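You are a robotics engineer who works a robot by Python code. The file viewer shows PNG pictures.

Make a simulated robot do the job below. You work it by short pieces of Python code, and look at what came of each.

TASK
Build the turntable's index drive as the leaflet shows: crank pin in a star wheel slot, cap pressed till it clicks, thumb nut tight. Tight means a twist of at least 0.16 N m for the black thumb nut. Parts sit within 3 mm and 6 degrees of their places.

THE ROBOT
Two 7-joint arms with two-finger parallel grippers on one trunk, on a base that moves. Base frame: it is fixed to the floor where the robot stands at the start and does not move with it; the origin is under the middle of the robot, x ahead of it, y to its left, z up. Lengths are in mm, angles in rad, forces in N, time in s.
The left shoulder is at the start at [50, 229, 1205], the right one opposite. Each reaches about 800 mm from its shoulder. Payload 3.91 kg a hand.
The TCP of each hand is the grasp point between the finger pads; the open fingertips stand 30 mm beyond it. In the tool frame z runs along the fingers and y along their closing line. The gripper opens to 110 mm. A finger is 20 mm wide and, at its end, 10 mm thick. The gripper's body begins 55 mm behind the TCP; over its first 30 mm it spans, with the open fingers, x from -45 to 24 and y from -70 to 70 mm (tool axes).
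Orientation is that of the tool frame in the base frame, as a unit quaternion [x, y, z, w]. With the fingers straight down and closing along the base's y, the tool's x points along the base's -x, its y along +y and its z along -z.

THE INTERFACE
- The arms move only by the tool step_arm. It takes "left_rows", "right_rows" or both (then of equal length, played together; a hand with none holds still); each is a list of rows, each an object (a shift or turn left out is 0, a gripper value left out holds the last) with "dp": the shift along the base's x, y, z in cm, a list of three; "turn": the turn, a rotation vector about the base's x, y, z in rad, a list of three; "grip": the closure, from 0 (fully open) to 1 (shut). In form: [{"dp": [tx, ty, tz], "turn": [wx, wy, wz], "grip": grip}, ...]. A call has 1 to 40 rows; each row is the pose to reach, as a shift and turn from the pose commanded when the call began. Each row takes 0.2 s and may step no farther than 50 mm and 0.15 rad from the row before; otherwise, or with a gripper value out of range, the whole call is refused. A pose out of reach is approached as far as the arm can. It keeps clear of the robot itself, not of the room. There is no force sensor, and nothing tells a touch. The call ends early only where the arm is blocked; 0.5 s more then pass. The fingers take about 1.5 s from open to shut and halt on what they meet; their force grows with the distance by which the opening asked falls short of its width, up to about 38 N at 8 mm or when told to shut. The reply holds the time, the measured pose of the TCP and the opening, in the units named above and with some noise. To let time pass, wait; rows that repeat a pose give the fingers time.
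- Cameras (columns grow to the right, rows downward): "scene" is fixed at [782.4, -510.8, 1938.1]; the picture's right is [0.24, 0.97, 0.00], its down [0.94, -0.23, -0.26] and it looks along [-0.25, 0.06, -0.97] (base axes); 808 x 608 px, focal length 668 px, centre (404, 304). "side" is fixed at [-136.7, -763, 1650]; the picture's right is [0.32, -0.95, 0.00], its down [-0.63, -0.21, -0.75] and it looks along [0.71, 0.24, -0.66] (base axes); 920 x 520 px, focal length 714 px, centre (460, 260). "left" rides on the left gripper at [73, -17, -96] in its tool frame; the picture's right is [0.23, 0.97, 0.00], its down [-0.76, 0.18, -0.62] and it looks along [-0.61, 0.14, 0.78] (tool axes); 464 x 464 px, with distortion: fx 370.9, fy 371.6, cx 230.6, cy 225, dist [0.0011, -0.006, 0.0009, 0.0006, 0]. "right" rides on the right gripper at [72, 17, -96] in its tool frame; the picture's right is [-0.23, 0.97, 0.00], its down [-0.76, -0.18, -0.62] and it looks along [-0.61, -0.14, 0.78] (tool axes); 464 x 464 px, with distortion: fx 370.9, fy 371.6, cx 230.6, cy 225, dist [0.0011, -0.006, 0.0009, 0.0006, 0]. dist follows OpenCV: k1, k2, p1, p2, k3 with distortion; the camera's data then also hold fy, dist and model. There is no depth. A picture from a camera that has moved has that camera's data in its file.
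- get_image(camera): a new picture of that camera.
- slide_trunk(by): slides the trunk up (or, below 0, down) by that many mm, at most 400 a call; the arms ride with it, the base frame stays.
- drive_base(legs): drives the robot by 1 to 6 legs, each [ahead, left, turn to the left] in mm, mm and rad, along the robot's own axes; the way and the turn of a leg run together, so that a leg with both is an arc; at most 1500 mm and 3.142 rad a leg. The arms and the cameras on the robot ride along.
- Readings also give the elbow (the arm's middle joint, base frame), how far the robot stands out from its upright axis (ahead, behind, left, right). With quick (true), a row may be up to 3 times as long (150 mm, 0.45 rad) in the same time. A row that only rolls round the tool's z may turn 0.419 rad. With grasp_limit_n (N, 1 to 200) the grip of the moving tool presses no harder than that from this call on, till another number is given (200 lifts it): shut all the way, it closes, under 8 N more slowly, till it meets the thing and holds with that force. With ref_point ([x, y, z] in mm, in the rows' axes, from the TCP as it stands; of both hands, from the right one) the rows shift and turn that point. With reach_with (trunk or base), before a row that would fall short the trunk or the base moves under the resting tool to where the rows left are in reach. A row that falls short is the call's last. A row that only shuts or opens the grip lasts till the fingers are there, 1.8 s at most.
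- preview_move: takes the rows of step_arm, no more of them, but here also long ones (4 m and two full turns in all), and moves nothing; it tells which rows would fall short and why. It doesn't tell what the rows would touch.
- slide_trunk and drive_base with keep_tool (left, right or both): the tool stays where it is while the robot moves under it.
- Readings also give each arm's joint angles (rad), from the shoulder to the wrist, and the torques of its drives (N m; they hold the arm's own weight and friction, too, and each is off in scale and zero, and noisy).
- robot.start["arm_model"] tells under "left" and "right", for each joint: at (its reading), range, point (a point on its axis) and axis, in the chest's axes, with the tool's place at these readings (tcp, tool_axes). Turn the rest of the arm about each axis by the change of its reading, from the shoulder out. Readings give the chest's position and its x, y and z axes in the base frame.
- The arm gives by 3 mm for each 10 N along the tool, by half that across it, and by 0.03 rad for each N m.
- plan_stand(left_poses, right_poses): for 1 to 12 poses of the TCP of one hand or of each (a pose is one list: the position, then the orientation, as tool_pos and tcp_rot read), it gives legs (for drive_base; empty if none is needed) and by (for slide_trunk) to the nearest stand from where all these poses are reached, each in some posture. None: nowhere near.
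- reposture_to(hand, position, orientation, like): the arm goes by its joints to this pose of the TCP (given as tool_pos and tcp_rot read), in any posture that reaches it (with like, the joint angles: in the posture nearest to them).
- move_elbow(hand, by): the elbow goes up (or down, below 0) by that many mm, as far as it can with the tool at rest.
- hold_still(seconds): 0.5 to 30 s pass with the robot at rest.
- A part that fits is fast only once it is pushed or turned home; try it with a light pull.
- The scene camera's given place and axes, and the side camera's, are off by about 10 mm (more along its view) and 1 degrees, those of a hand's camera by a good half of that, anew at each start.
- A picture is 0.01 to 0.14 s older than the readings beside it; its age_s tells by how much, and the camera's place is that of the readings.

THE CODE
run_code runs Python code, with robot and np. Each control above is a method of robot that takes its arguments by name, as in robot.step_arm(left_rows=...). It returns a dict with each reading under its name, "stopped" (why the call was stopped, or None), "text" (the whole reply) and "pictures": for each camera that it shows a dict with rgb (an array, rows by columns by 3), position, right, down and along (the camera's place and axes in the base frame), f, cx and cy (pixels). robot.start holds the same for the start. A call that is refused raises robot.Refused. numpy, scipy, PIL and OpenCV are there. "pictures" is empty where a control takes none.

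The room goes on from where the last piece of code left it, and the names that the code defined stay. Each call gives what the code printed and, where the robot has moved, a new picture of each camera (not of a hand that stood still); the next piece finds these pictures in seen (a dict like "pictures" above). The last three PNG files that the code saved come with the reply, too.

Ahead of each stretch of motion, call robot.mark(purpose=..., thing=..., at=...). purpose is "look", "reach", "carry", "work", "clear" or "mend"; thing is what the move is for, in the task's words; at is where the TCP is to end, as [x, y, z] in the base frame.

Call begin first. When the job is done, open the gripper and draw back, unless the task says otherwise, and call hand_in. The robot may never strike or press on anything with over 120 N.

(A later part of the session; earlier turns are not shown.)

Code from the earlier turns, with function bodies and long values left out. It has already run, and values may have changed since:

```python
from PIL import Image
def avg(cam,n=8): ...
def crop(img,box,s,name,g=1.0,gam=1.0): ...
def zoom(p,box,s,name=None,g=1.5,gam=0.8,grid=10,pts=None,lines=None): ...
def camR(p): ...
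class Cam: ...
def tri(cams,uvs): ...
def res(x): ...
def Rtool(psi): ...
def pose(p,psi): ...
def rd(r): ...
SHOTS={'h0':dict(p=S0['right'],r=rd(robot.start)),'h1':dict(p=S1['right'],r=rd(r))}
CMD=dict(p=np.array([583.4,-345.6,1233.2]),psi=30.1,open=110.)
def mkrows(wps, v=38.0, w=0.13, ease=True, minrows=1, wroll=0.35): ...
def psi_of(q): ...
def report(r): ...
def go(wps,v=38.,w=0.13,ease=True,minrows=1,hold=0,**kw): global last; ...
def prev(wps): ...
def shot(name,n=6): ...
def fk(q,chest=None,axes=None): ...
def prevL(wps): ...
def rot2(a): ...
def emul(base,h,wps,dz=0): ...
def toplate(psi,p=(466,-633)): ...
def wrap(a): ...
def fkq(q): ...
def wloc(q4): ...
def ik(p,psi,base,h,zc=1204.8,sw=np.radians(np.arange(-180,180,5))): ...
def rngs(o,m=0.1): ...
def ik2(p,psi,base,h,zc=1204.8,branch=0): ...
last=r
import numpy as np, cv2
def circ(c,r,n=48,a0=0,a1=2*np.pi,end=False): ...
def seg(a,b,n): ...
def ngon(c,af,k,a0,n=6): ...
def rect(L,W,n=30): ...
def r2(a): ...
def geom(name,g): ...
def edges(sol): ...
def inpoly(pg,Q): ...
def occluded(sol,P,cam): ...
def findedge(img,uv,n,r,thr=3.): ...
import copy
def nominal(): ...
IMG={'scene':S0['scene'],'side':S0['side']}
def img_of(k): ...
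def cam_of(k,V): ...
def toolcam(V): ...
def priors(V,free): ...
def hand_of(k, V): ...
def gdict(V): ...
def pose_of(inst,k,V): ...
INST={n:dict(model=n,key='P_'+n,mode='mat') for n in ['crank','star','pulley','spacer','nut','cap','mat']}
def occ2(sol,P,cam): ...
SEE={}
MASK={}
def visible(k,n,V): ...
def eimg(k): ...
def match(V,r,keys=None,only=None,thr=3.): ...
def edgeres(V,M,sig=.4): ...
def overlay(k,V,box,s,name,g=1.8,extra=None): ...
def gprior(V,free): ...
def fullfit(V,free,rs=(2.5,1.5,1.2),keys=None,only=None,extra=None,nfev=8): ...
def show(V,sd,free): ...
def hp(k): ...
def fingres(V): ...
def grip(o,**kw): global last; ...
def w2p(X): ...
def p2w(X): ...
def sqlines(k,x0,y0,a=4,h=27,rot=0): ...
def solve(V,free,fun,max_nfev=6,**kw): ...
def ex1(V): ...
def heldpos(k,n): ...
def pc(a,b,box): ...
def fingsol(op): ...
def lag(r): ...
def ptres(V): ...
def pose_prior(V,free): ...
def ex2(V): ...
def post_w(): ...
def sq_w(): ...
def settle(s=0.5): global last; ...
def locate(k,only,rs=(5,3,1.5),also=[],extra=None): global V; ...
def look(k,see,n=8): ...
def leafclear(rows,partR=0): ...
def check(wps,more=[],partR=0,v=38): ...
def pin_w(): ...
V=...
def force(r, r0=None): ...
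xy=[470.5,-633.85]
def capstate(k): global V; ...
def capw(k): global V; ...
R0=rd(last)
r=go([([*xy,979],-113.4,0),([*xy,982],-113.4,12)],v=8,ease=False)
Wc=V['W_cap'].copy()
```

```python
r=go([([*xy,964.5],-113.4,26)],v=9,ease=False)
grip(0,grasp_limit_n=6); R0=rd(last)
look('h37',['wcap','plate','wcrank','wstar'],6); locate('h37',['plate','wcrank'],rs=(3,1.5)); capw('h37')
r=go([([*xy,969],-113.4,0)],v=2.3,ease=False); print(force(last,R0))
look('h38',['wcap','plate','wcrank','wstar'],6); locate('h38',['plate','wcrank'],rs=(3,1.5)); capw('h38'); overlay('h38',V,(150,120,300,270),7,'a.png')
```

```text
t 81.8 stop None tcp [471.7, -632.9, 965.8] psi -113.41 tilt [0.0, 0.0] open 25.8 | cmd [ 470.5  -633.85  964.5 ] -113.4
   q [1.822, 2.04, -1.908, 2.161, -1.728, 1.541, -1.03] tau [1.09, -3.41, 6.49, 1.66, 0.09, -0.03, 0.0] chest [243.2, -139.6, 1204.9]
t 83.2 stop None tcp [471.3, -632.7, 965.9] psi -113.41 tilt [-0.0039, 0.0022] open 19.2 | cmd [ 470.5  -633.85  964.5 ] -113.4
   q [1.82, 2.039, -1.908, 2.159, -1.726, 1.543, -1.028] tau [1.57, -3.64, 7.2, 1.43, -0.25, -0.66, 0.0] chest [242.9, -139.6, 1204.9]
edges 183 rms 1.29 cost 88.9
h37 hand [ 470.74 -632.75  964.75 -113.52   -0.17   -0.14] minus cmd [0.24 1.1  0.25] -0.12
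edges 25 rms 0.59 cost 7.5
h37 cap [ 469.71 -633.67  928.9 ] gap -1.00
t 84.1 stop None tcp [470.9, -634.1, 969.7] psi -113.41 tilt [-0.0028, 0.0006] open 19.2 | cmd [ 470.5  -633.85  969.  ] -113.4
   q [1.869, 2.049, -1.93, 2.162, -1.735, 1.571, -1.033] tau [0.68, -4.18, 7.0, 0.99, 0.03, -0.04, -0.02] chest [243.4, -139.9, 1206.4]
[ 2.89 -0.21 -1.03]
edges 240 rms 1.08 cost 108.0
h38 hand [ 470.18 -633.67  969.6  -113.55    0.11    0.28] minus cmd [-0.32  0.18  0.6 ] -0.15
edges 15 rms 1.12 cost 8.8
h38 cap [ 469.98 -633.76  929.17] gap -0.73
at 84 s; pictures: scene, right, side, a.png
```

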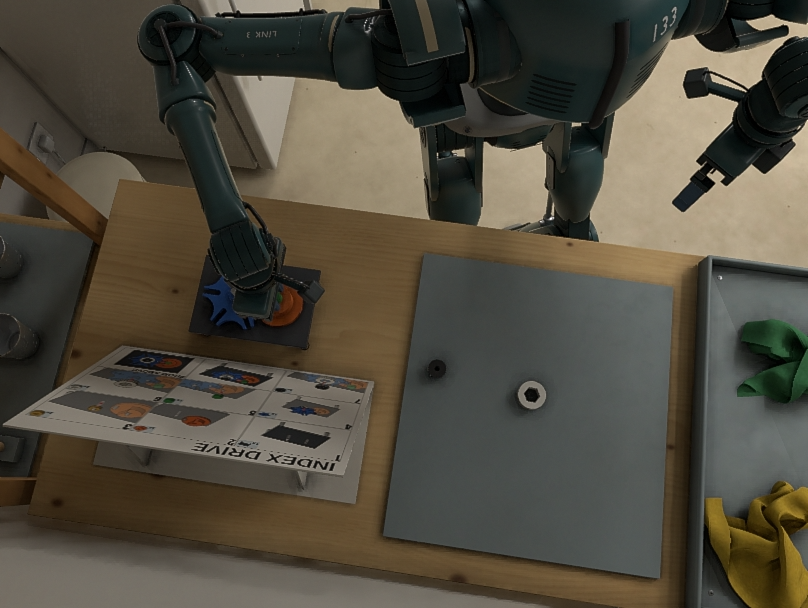

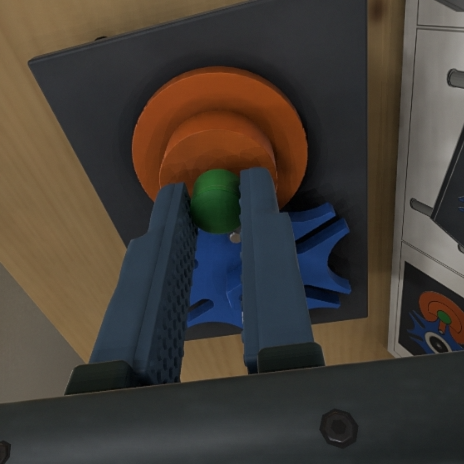

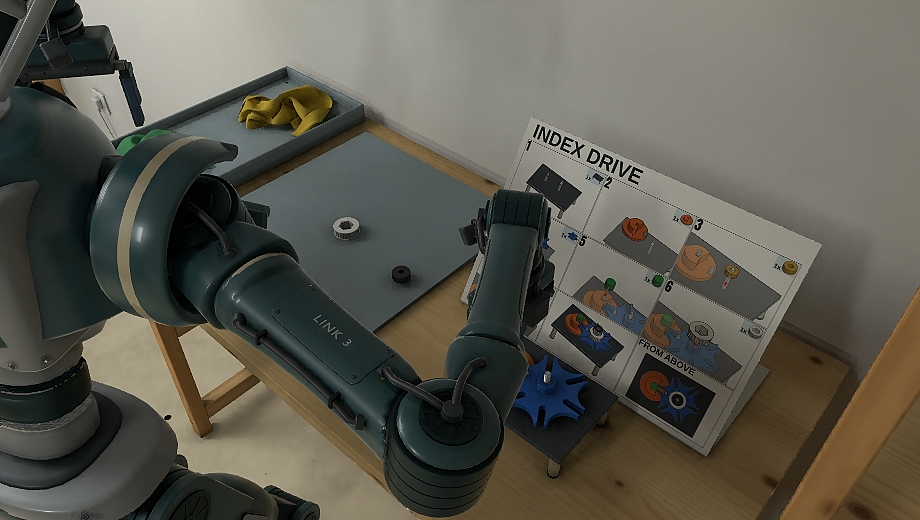

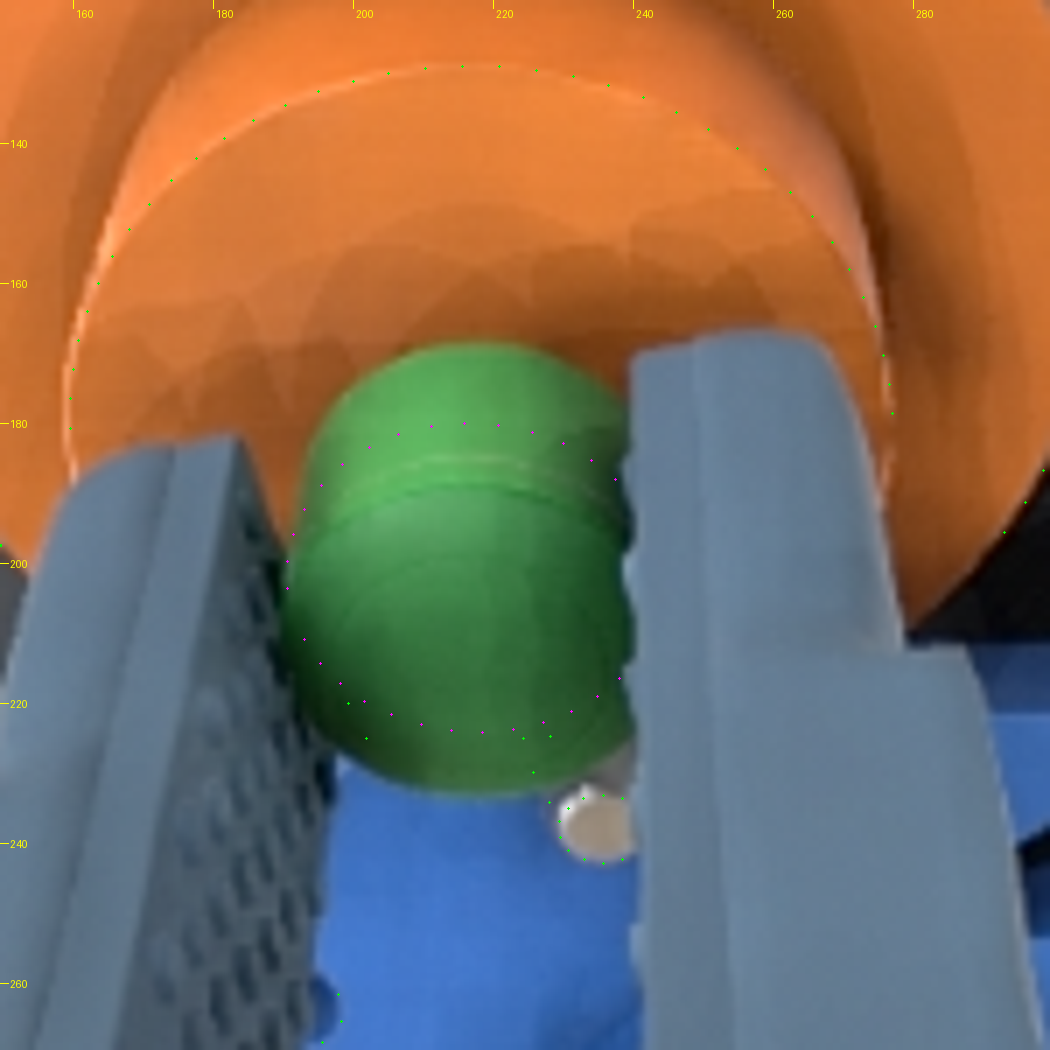

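```python
ks=['h%d'%i for i in range(24,39)]
# direct picture alignment on the fixed edges: each edge point is found in every picture, model bias is solved for
def track(ks,insts,ref,iters=2):
    global V
    out={}
    for it in range(iters):
        MM={k:match(V,1.6,[k],insts,thr=8) for k in ks}
        bias={}
        for k in ks:
            for m in MM[k]:
                e=edgeres(V,[m],1.)/m[5]
                for i,x in zip(m[2],e): bias.setdefault((m[1],i),[]).append(x)
        good={a:np.median(b) for a,b in bias.items() if len(b)>=len(ks)*.6 and np.std(b)<.45}
        for k in ks:
            M2=[]
            for (kk,n,i,q,nr,w) in MM[k]:
                s_=np.array([(n,j) in good for j in i])
                if s_.any(): b=np.array([good[(n,j)] for j in i[s_]]); M2.append((kk,n,i[s_],q[s_]+nr[s_]*b[:,None],nr[s_],w[s_]))
            fr=['n_'+k]; V,s,sd=solve(V,fr,lambda V:np.r_[edgeres(V,M2,.12),priors(V,fr),pose_prior(V,fr)]); out[k]=(len(edgeres(V,M2)),edgeres(V,M2,1.).std())
    return out
for k in ks: 
    SEE[k]=[n for n in SEE[k]]
o=track(ks,['plate','wcrank'],None,3)
for k in ks:
    h=hp(k); raw=hand_of(k,dict(V,**{'n_'+k:np.zeros(6)}))[1][2]
    print(k,o[k][0],round(o[k][1],2),h,'cmd z %.1f  fit-cmd %.2f'%(SHOTS[k]['cmd']['p'][2],h[2]-SHOTS[k]['cmd']['p'][2]),'read',SHOTS[k]['r']['right_tool_pos'][2],'pic %.1f'%raw,'F',force(SHOTS[k]['r'],SHOTS['h25']['r']))
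ims=[np.array(zoom(SHOTS[k]['p'],(180,140,260,245),5,None,g=1.8,grid=0)) for k in ['h26','h27','h31','h37','h38','h33','h34','h36']]
Image.fromarray(np.vstack([np.hstack(ims[:4]),np.hstack(ims[4:])])).save('a.png')
```

```text
h24 159 0.15 [ 469.37 -633.39  977.51 -113.36   -0.07    0.12] cmd z 979.0  fit-cmd -1.49 read 978.0 pic 977.1 F [-0.45 -0.17  1.07]
h25 169 0.14 [ 470.03 -633.61  968.14 -113.38   -0.04    0.19] cmd z 969.0  fit-cmd -0.86 read 968.8 pic 969.1 F [-0. -0. -0.]
h26 169 0.14 [ 470.05 -633.49  965.84 -113.37   -0.12    0.28] cmd z 963.0  fit-cmd 2.84 read 965.8 pic 965.2 F [-0.9  -1.13  8.71]
h27 170 0.14 [ 470.14 -633.17  964.92 -113.31   -0.06    0.57] cmd z 957.0  fit-cmd 7.92 read 965.1 pic 965.7 F [-3.4  -0.01 21.38]
h28 170 0.13 [ 470.21 -633.09  962.75 -113.22   -0.17    0.47] cmd z 953.0  fit-cmd 9.75 read 962.3 pic 962.4 F [-5.14  0.2  26.69]
h29 169 0.13 [ 469.98 -633.65  965.85 -113.4     0.01    0.19] cmd z 966.8  fit-cmd -0.95 read 966.2 pic 966.6 F [ 0.55  0.92 -0.92]
h30 160 0.16 [ 469.33 -633.55  981.65 -113.41   -0.09    0.15] cmd z 982.0  fit-cmd -0.35 read 981.8 pic 981.0 F [ 0.08 -0.67 -1.34]
h31 168 0.13 [ 470.19 -633.08  962.52 -113.3    -0.13    0.55] cmd z 954.5  fit-cmd 8.02 read 962.1 pic 962.6 F [-2.75  0.02 20.49]
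h32 169 0.13 [ 470.06 -633.62  965.66 -113.4     0.01    0.17] cmd z 965.8  fit-cmd -0.14 read 966.1 pic 965.8 F [ 0.92  1.32 -1.74]
h33 157 0.17 [ 468.75 -633.89  982.07 -113.31    0.23   -0.03] cmd z 983.0  fit-cmd -0.93 read 982.6 pic 981.7 F [-0.65 -0.29  1.53]
h34 150 0.15 [ 469.07 -633.96  977.17 -113.28    0.09    0.18] cmd z 974.0  fit-cmd 3.17 read 977.2 pic 976.8 F [-2.09 -0.98 12.29]
h35 149 0.14 [ 469.02 -633.87  976.13 -113.28   -0.18    0.38] cmd z 963.0  fit-cmd 13.13 read 975.0 pic 976.3 F [-10.31  -2.21  40.11]
h36 158 0.16 [ 470.35 -633.7   982.16 -113.32    0.01   -0.02] cmd z 982.0  fit-cmd 0.16 read 983.5 pic 981.6 F [-0.16 -0.72  0.1 ]
h37 139 0.41 [ 470.1  -633.3   964.53 -113.4    -0.06    0.03] cmd z 964.5  fit-cmd 0.03 read 965.9 pic 964.0 F [-2.98  0.1  -0.35]
h38 168 0.15 [ 470.4  -633.98  969.06 -113.38    0.07   -0.02] cmd z 969.0  fit-cmd 0.06 read 969.7 pic 968.0 F [-0.12 -0.09 -1.41]
at 84 s; pictures: a.png
```

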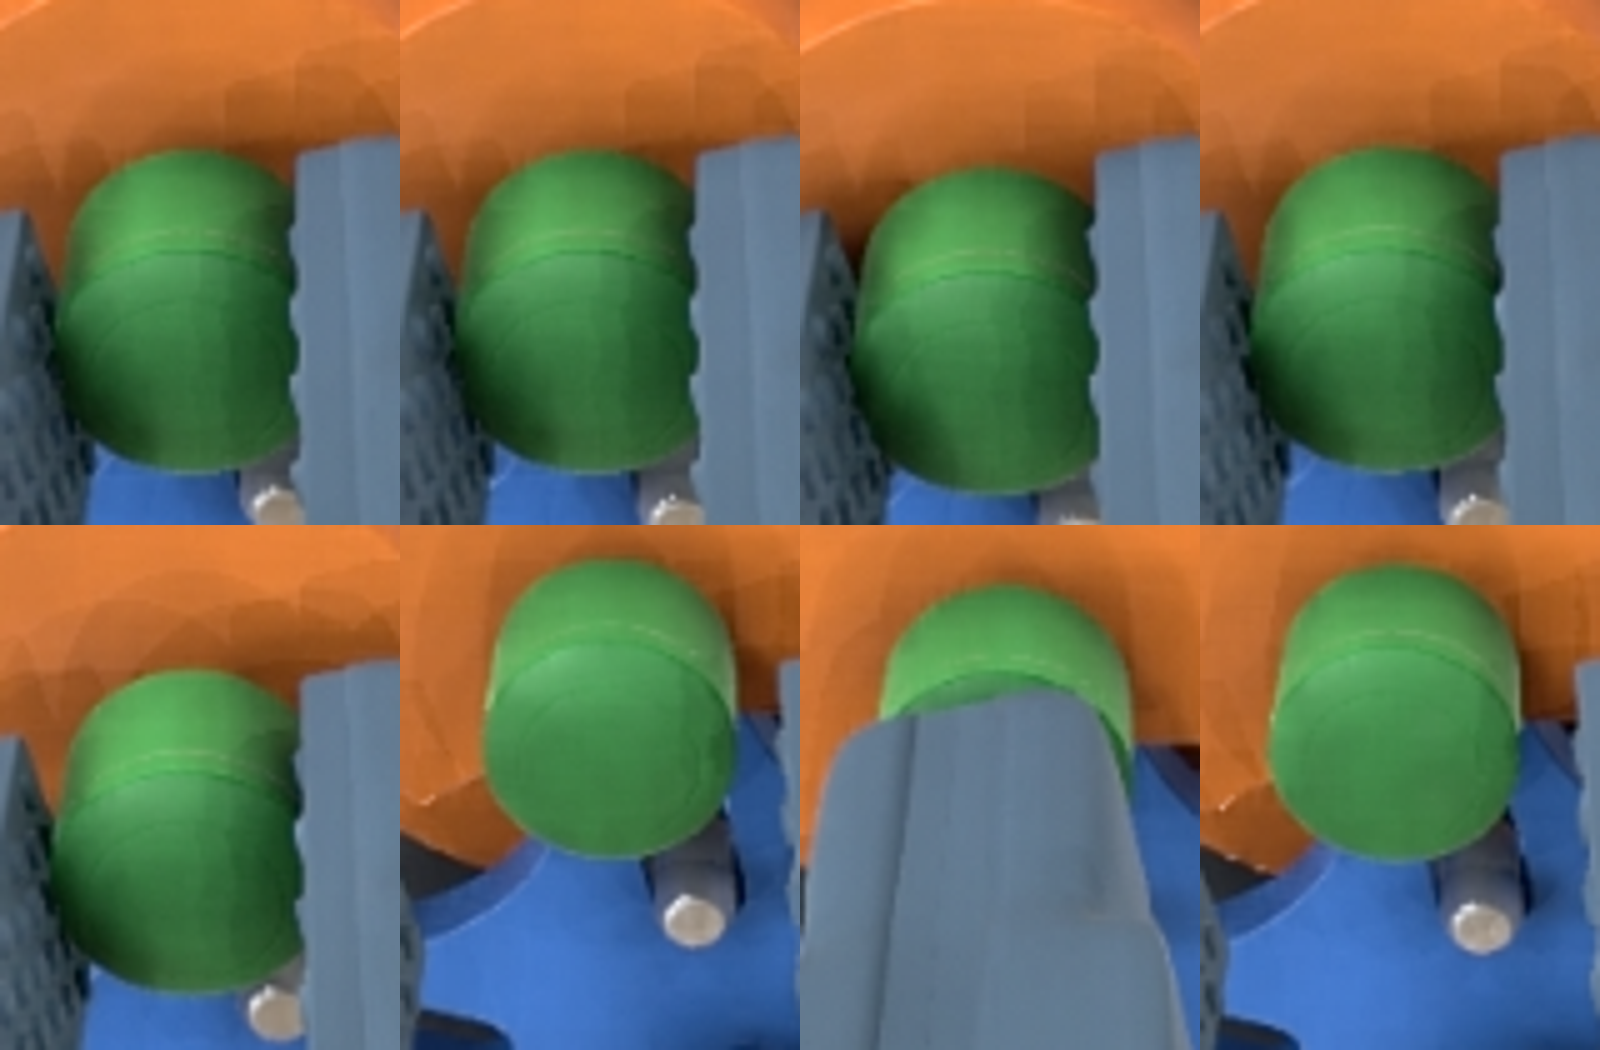

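```python
def capz(k):
    global V
    look(k,['hcapk','plate','wcrank','wstar'],8); locate(k,['plate','wcrank'],rs=(3,1.5))
    track([k]+['h25','h26','h27','h29','h32'],['plate','wcrank'],None,2)
    V,sd,M=fullfit(V,['H_capk'],rs=(4,2,1.2),keys=[k],only=['hcapk'],extra=lambda V:(V['H_capk']-V['H_cap'])/[.05,.2,5,.01])
    t_,e_=heldpos(k,'hcapk'); h=hp(k)
    print('>>',k,'hand z %.2f cmd %.2f diff %.2f'%(h[2],CMD['p'][2],h[2]-CMD['p'][2]),'cap in hand',V['H_capk'][:3],'cap',t_,'F',force(last,SHOTS['h25']['r'])); return h[2],t_
robot.mark(purpose='mend',thing='cap',at=[470.3,-633.85,965])
xy=[470.3,-633.85]
r=go([([*xy,1012],-113.4,0)],v=16,grasp_limit_n=200)
r=go([([*xy,980],-113.4,0)],v=14)
V['H_capk']=np.array([.25,0,-34.6,0]); z,t_=capz('h39'); overlay('h39',V,(170,135,270,245),9,'a.png'); print(t_-sq_w())
```

```text
t 85.3 stop None tcp [469.7, -633.5, 1012.1] psi -113.41 tilt [-0.0022, 0.0033] open 18.3 | cmd [ 470.3  -633.85 1012.  ] -113.4
   q [1.873, 2.042, -1.784, 2.175, -1.649, 1.698, -1.028] tau [2.06, -4.68, 6.77, 0.9, 0.16, 0.06, 0.06] chest [243.4, -139.8, 1206.3]
t 86.4 stop None tcp [471.6, -633.8, 980.4] psi -113.41 tilt [-0.0028, 0.0006] open 18.3 | cmd [ 470.3  -633.85  980.  ] -113.4
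   q [1.838, 2.044, -1.862, 2.168, -1.7, 1.597, -1.031] tau [1.19, -3.0, 6.71, 1.3, 0.01, -0.12, -0.03] chest [244.9, -141.2, 1202.8]
edges 238 rms 1.33 cost 123.7
h39 hand [ 470.41 -634.35  979.65 -113.45    0.08   -0.01] minus cmd [ 0.11 -0.5  -0.35] -0.05
edges 35 rms 0.52 cost 8.3
>> h39 hand z 979.40 cmd 980.00 diff -0.60 cap in hand [  0.22  -0.16 -34.93] cap [ 470.18 -634.4   944.47] F [-0.09 -0.37 -0.74]
[ 0.2  -0.56  4.74]
at 86 s; pictures: scene, right, side, a.png
```

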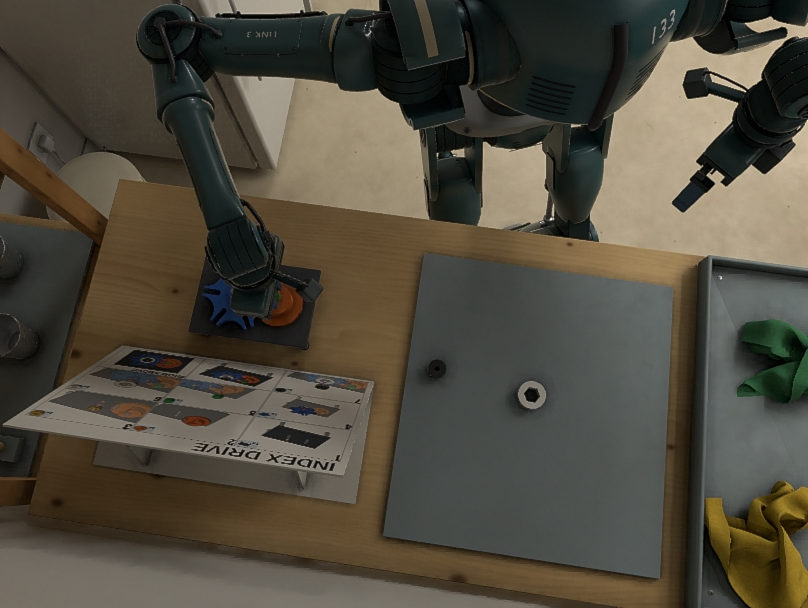

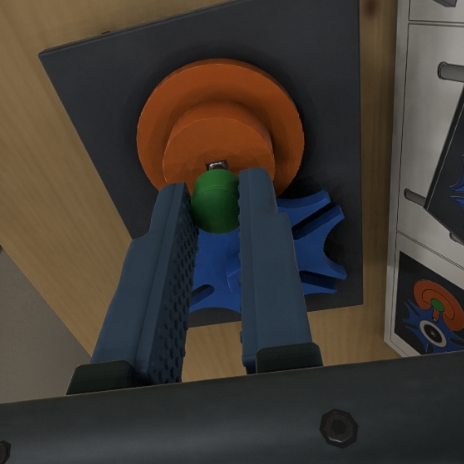

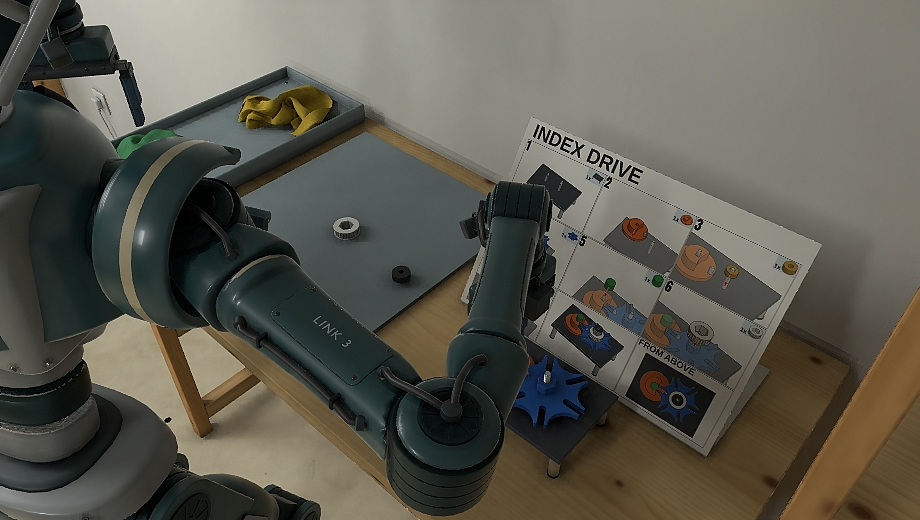

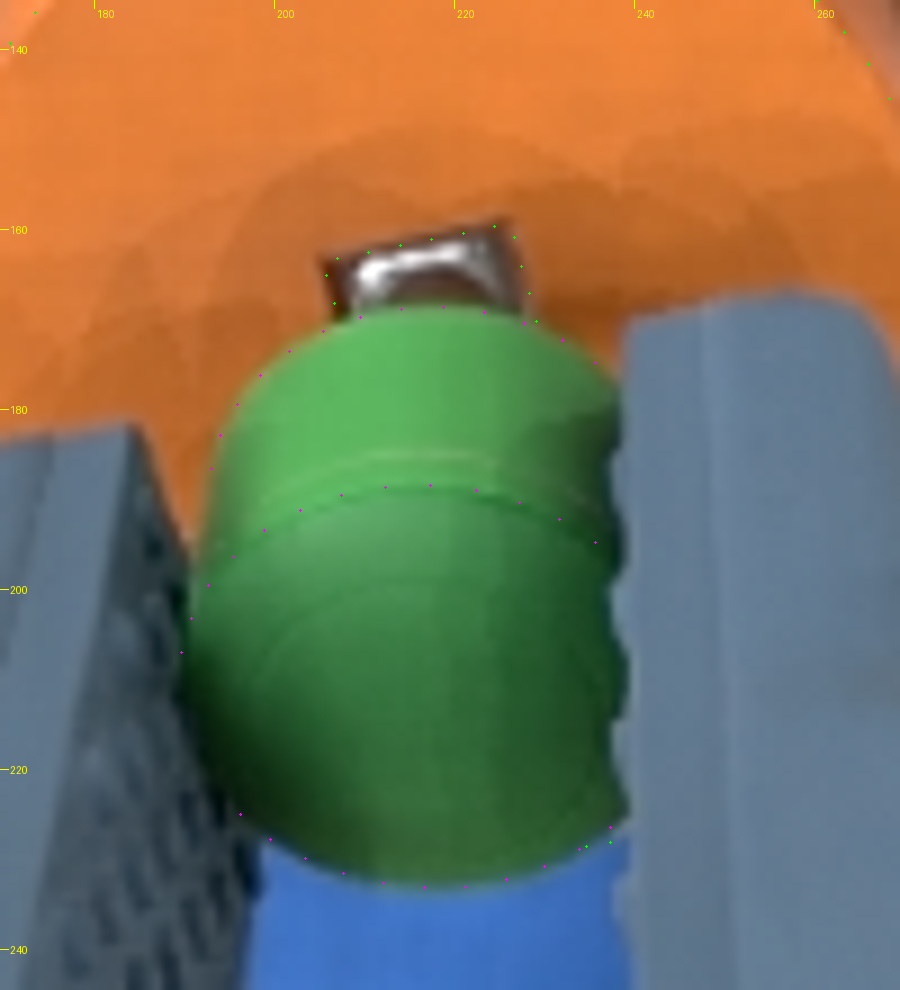

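```python
robot.mark(purpose='work',thing='cap',at=[470.3,-633.7,965.5])
xy=[470.3,-633.7]
r=go([([*xy,976],-113.4,0),([*xy,969.5],-113.4,0)],v=3.6,ease=False)
assert lag(r)<2
r=go([([*xy,957.3],-113.4,0)],v=3.1,ease=False,hold=1); z0,t0_=capz('h40')
r=go([([*xy,963],-113.4,0),([*xy,z0+1.3],-113.4,0)],v=2.5,ease=False); z1,t1_=capz('h41')
if z1-z0<.45:
    r=go([([*xy,z0+2.3],-113.4,0)],v=1,ease=False); z2,t2_=capz('h42')
```

```text
t 87.5 stop None tcp [470.3, -633.6, 969.6] psi -113.41 tilt [-0.0022, 0.0033] open 18.3 | cmd [ 470.3 -633.7  969.5] -113.4
   q [1.824, 2.042, -1.89, 2.162, -1.717, 1.559, -1.03] tau [0.68, -3.89, 6.25, 0.99, -0.04, -0.16, 0.04] chest [244.8, -141.1, 1202.8]
t 88.7 stop None tcp [470.5, -633.2, 964.6] psi -113.41 tilt [-0.0011, -0.0055] open 18.3 | cmd [ 470.3 -633.7  957.3] -113.4
   q [1.866, 2.047, -1.95, 2.157, -1.749, 1.552, -1.033] tau [-2.16, -2.75, 1.82, 1.17, 0.4, -0.77, -0.03] chest [243.8, -138.6, 1207.5]
edges 245 rms 1.12 cost 113.7
h40 hand [ 469.86 -633.33  964.97 -113.46   -0.11    0.38] minus cmd [-0.44  0.37  7.67] -0.06
edges 36 rms 0.77 cost 11.0
>> h40 hand z 964.56 cmd 957.30 diff 7.26 cap in hand [  0.24  -0.23 -34.87] cap [ 469.76 -633.94  929.69] F [-3.11 -2.79 18.08]
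t 89.7 stop None tcp [470.6, -633.3, 964.6] psi -113.41 tilt [-0.0039, 0.0022] open 18.3 | cmd [ 470.3  -633.7   965.86] -113.4
   q [1.862, 2.049, -1.943, 2.159, -1.742, 1.557, -1.033] tau [1.1, -3.58, 7.78, 2.26, 0.2, 0.15, 0.05] chest [243.9, -140.1, 1207.9]
edges 245 rms 1.45 cost 145.5
h41 hand [ 469.95 -633.88  964.75 -113.43    0.1    -0.03] minus cmd [-0.35 -0.18 -1.11] -0.03
edges 35 rms 0.76 cost 10.5
>> h41 hand z 964.57 cmd 965.86 diff -1.29 cap in hand [  0.24  -0.21 -34.87] cap [ 469.71 -633.93  929.7 ] F [ 1.41 -1.79 -6.09]
t 90.2 stop None tcp [470.5, -633.3, 964.6] psi -113.41 tilt [-0.0028, 0.0006] open 18.3 | cmd [ 470.3  -633.7   966.86] -113.4
   q [1.862, 2.053, -1.941, 2.162, -1.742, 1.555, -1.033] tau [1.04, -3.35, 7.84, 1.96, 0.14, 0.69, -0.01] chest [244.4, -140.5, 1208.0]
edges 243 rms 1.45 cost 147.6
h42 hand [ 469.85 -633.88  964.76 -113.45    0.17    0.11] minus cmd [-0.45 -0.18 -2.09] -0.05
edges 36 rms 0.75 cost 10.8
>> h42 hand z 964.59 cmd 966.86 diff -2.27 cap in hand [  0.23  -0.21 -34.9 ] cap [ 469.71 -633.93  929.69] F [ 3.93 -1.02 -7.75]
at 90 s; pictures: scene, right, side
```

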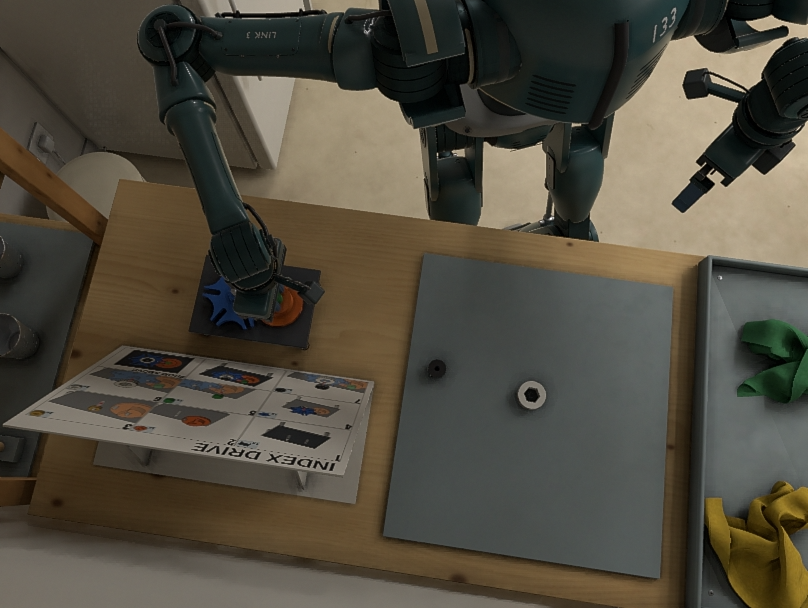

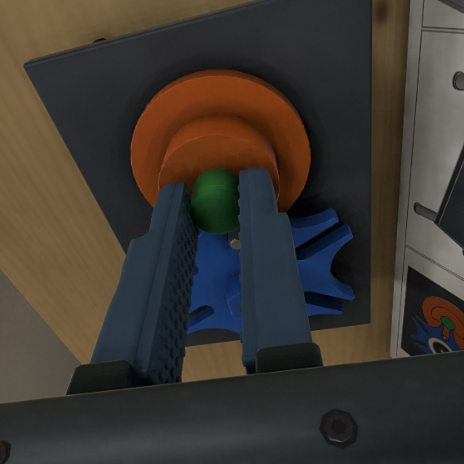

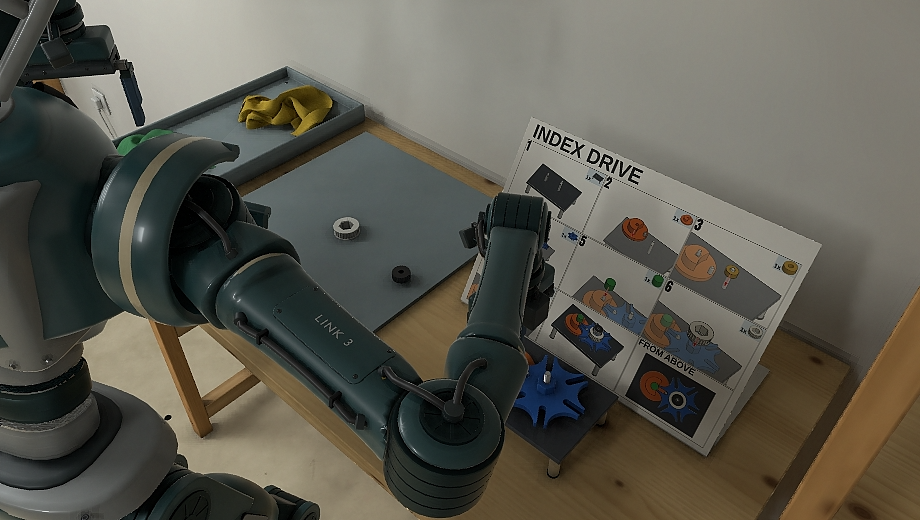

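```python
V['W_cap']=np.r_[469.75,-633.9,929.7,0]
robot.mark(purpose='clear',thing='cap',at=[470.3,-633.7,992])
go([([*xy,964.6],-113.4,0)],ease=False)
grip(34)
ux,uy=V['P_pulley'][:2]
wps=[([*xy,992],-113.4,44),([520,-545,998],-102,56),([590,-420,985],-82,64),([665,-320,960],-63,64),([ux,uy,935],-56.6,64)]
if check(wps,[([ux,uy,891],-56.6,58)]) and last['right_opening']>30:
    robot.mark(purpose='reach',thing='pulley',at=[ux,uy,891])
    go(wps); look('h43',['pulley']); overlay('h43',V,(140,70,320,230),7,'a.png')
    IMG['side_2']=avg('side',10); IMG['scene_2']=avg('scene',10)
    SEE['side_2']=['plate','wcrank','wstar','wcap']; SEE['scene_2']=['plate','wcrank','wstar','wcap']
    overlay('side_2',V,(460,325,610,445),9,'b.png')
```

```text
t 90.7 stop None tcp [470.4, -633.3, 964.6] psi -113.41 tilt [0.0, 0.0] open 18.3 | cmd [ 470.3 -633.7  964.6] -113.4
   q [1.861, 2.051, -1.943, 2.162, -1.744, 1.55, -1.033] tau [-0.8, -3.79, 5.16, 1.35, 0.27, 0.39, 0.05] chest [243.9, -139.9, 1208.3]
t 91.3 stop None tcp [469.2, -632.9, 964.6] psi -113.51 tilt [-0.0006, -0.0028] open 33.8 | cmd [ 470.3 -633.7  964.6] -113.4
   q [1.859, 2.053, -1.944, 2.164, -1.745, 1.55, -1.033] tau [0.87, -3.2, 6.43, 1.87, 0.03, -0.15, -0.01] chest [243.7, -140.0, 1208.1]
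15 every row is in reach leaflet (75, 'fing', 4)
t 94.5 stop None tcp [712.9, -282.6, 934.3] psi -56.46 tilt [-0.0053, 0.0028] open 63.9 | cmd [ 712.18 -284.13  935.  ] -56.6
   q [1.627, 0.579, -1.902, 1.677, -1.552, 1.265, -1.079] tau [18.72, -1.23, 7.43, -0.16, 0.04, -0.12, 0.04] chest [244.2, -140.9, 1204.2]
at 95 s; pictures: scene, right, side, a.png, b.png
```

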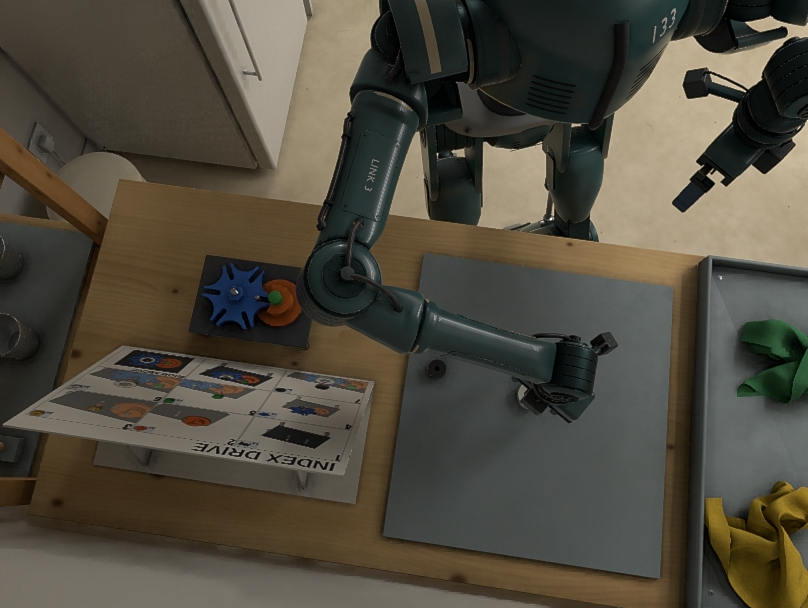

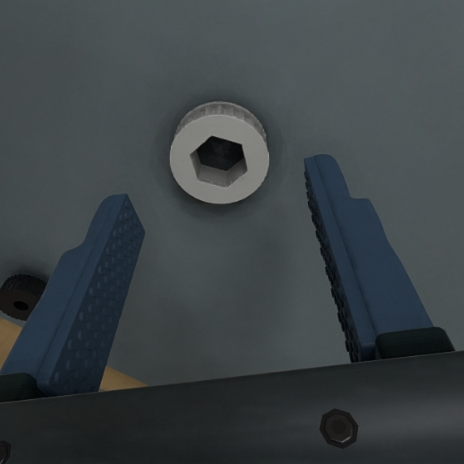

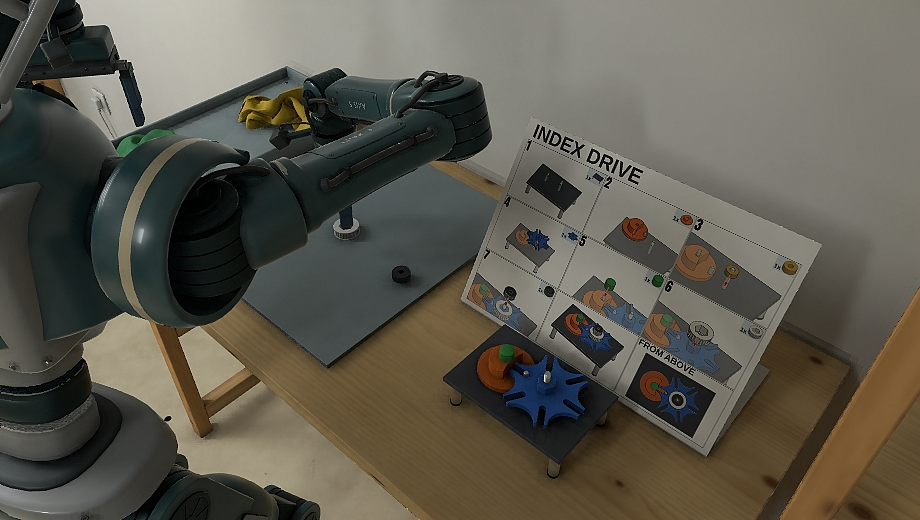

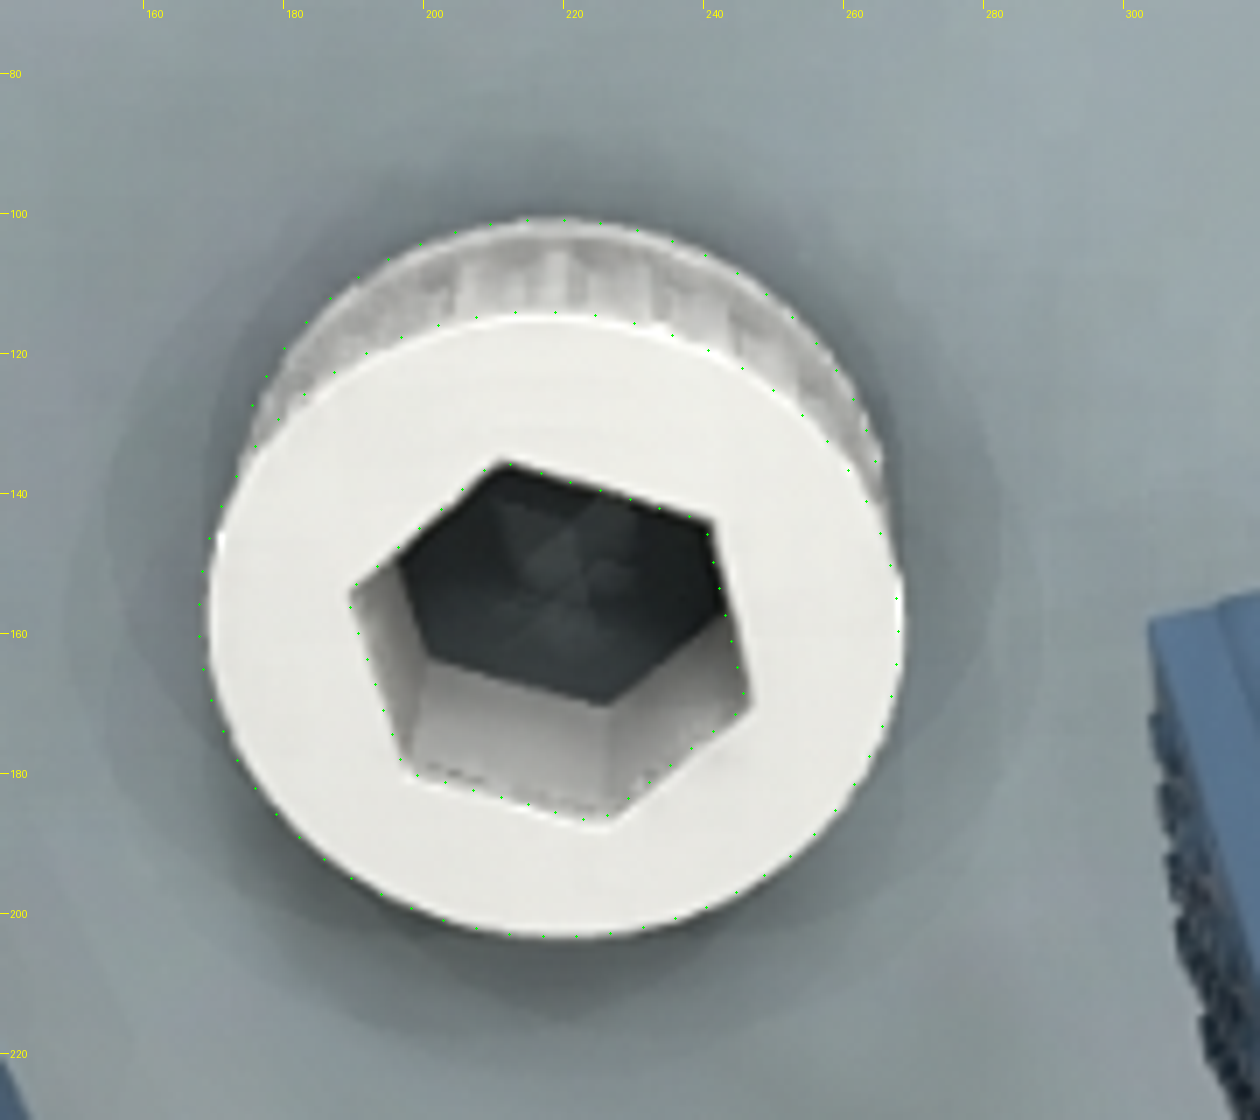

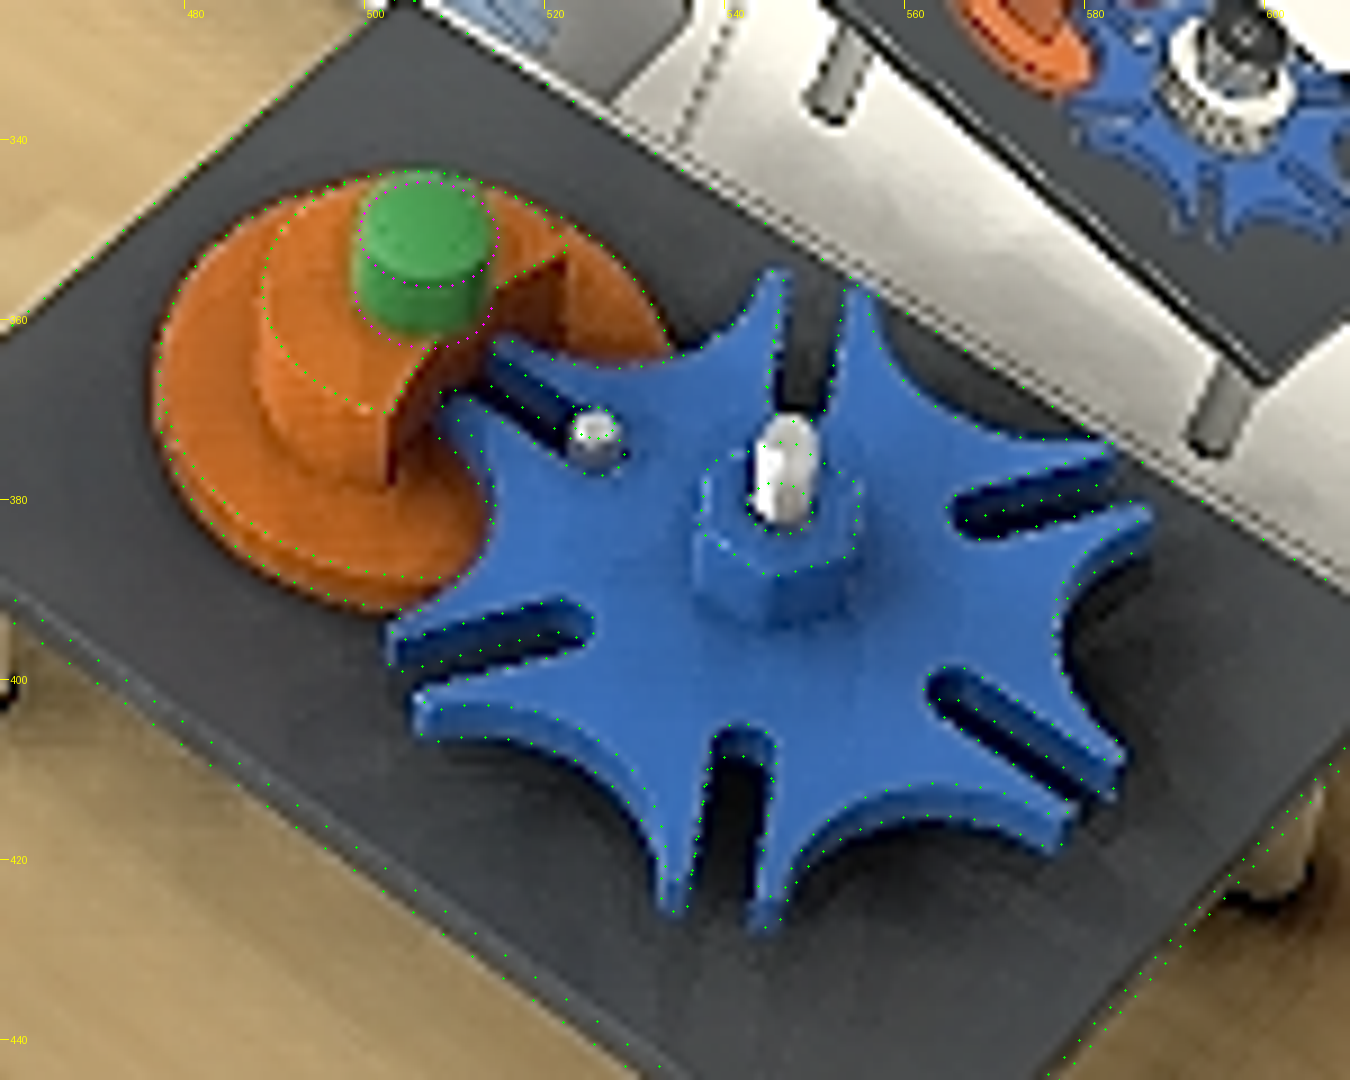

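```python
U=copy.deepcopy(V)
MASK['scene_2']=[(296,230,400,340)]
fr=['W_cap','W_crank','W_star']
U,sd,M=fullfit(U,fr,rs=(2,1.5,1.2),keys=['side_2','scene_2'],only=['wcap','wcrank','wstar'],extra=lambda V:V['W_cap'][3:]/.01); show(U,sd,fr); print({k:V[k] for k in fr})
U['W_cap0']=np.r_[V['P_cap'][:2],V['matz'][0],0]; INST['wcap0']=dict(model='cap',key='W_cap0',mode='world')
U['W_crank0']=np.r_[V['P_crank'][:2],V['matz'][0],V['P_crank'][2]]; INST['wcrank0']=dict(model='crank',key='W_crank0',mode='world')
sv={k:SEE[k] for k in('side','scene')}; SEE['side']=SEE['scene']=['wcap0','wcrank0']
print(U['W_cap0'],U['W_crank0']); U,sd,M=fullfit(U,['W_cap0','W_crank0'],rs=(2,1.5,1.2),keys=['side','scene'],extra=lambda V:V['W_cap0'][3:]/.01); show(U,sd,['W_cap0','W_crank0']); SEE.update(sv)
overlay('side_2',V,(482,338,532,385),22,'a.png',g=1.6); zoom(IMG['side_2'],(482,338,532,385),22,'b.png',g=1.6); overlay('scene_2',V,(245,272,310,330),16,'c.png',g=1.6)
```

```text
edges 767 rms 0.47 cost 84.1
W_cap [ 469.99 -633.37  931.32   -0.  ] +- [0.2  0.17 0.28 0.57]
W_crank [ 469.61 -633.52  904.22 -113.35] +- [0.12 0.11 0.18 0.5 ]
W_star [ 444.16 -692.4   913.87 -114.03] +- [0.08 0.06 0.11 0.07]

{'W_cap': array([ 469.75, -633.9 ,  929.7 ,    0.  ]), 'W_crank': array([ 470.12, -633.6 ,  904.61,   -1.98]), 'W_star': array([ 444.81, -692.08,  913.03,   -1.98])}
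[ 870.05 -306.41  859.27    0.  ] [ 642.42 -217.56  859.27   -0.3 ]
edges 403 rms 0.24 cost 13.1
W_cap0 [ 870.21 -306.56  859.2     0.  ] +- [0.37 0.33 0.48 0.57]
W_crank0 [ 642.44 -217.54  859.12  -17.42] +- [0.12 0.14 0.18 0.64]
at 95 s; pictures: a.png, b.png, c.png
```

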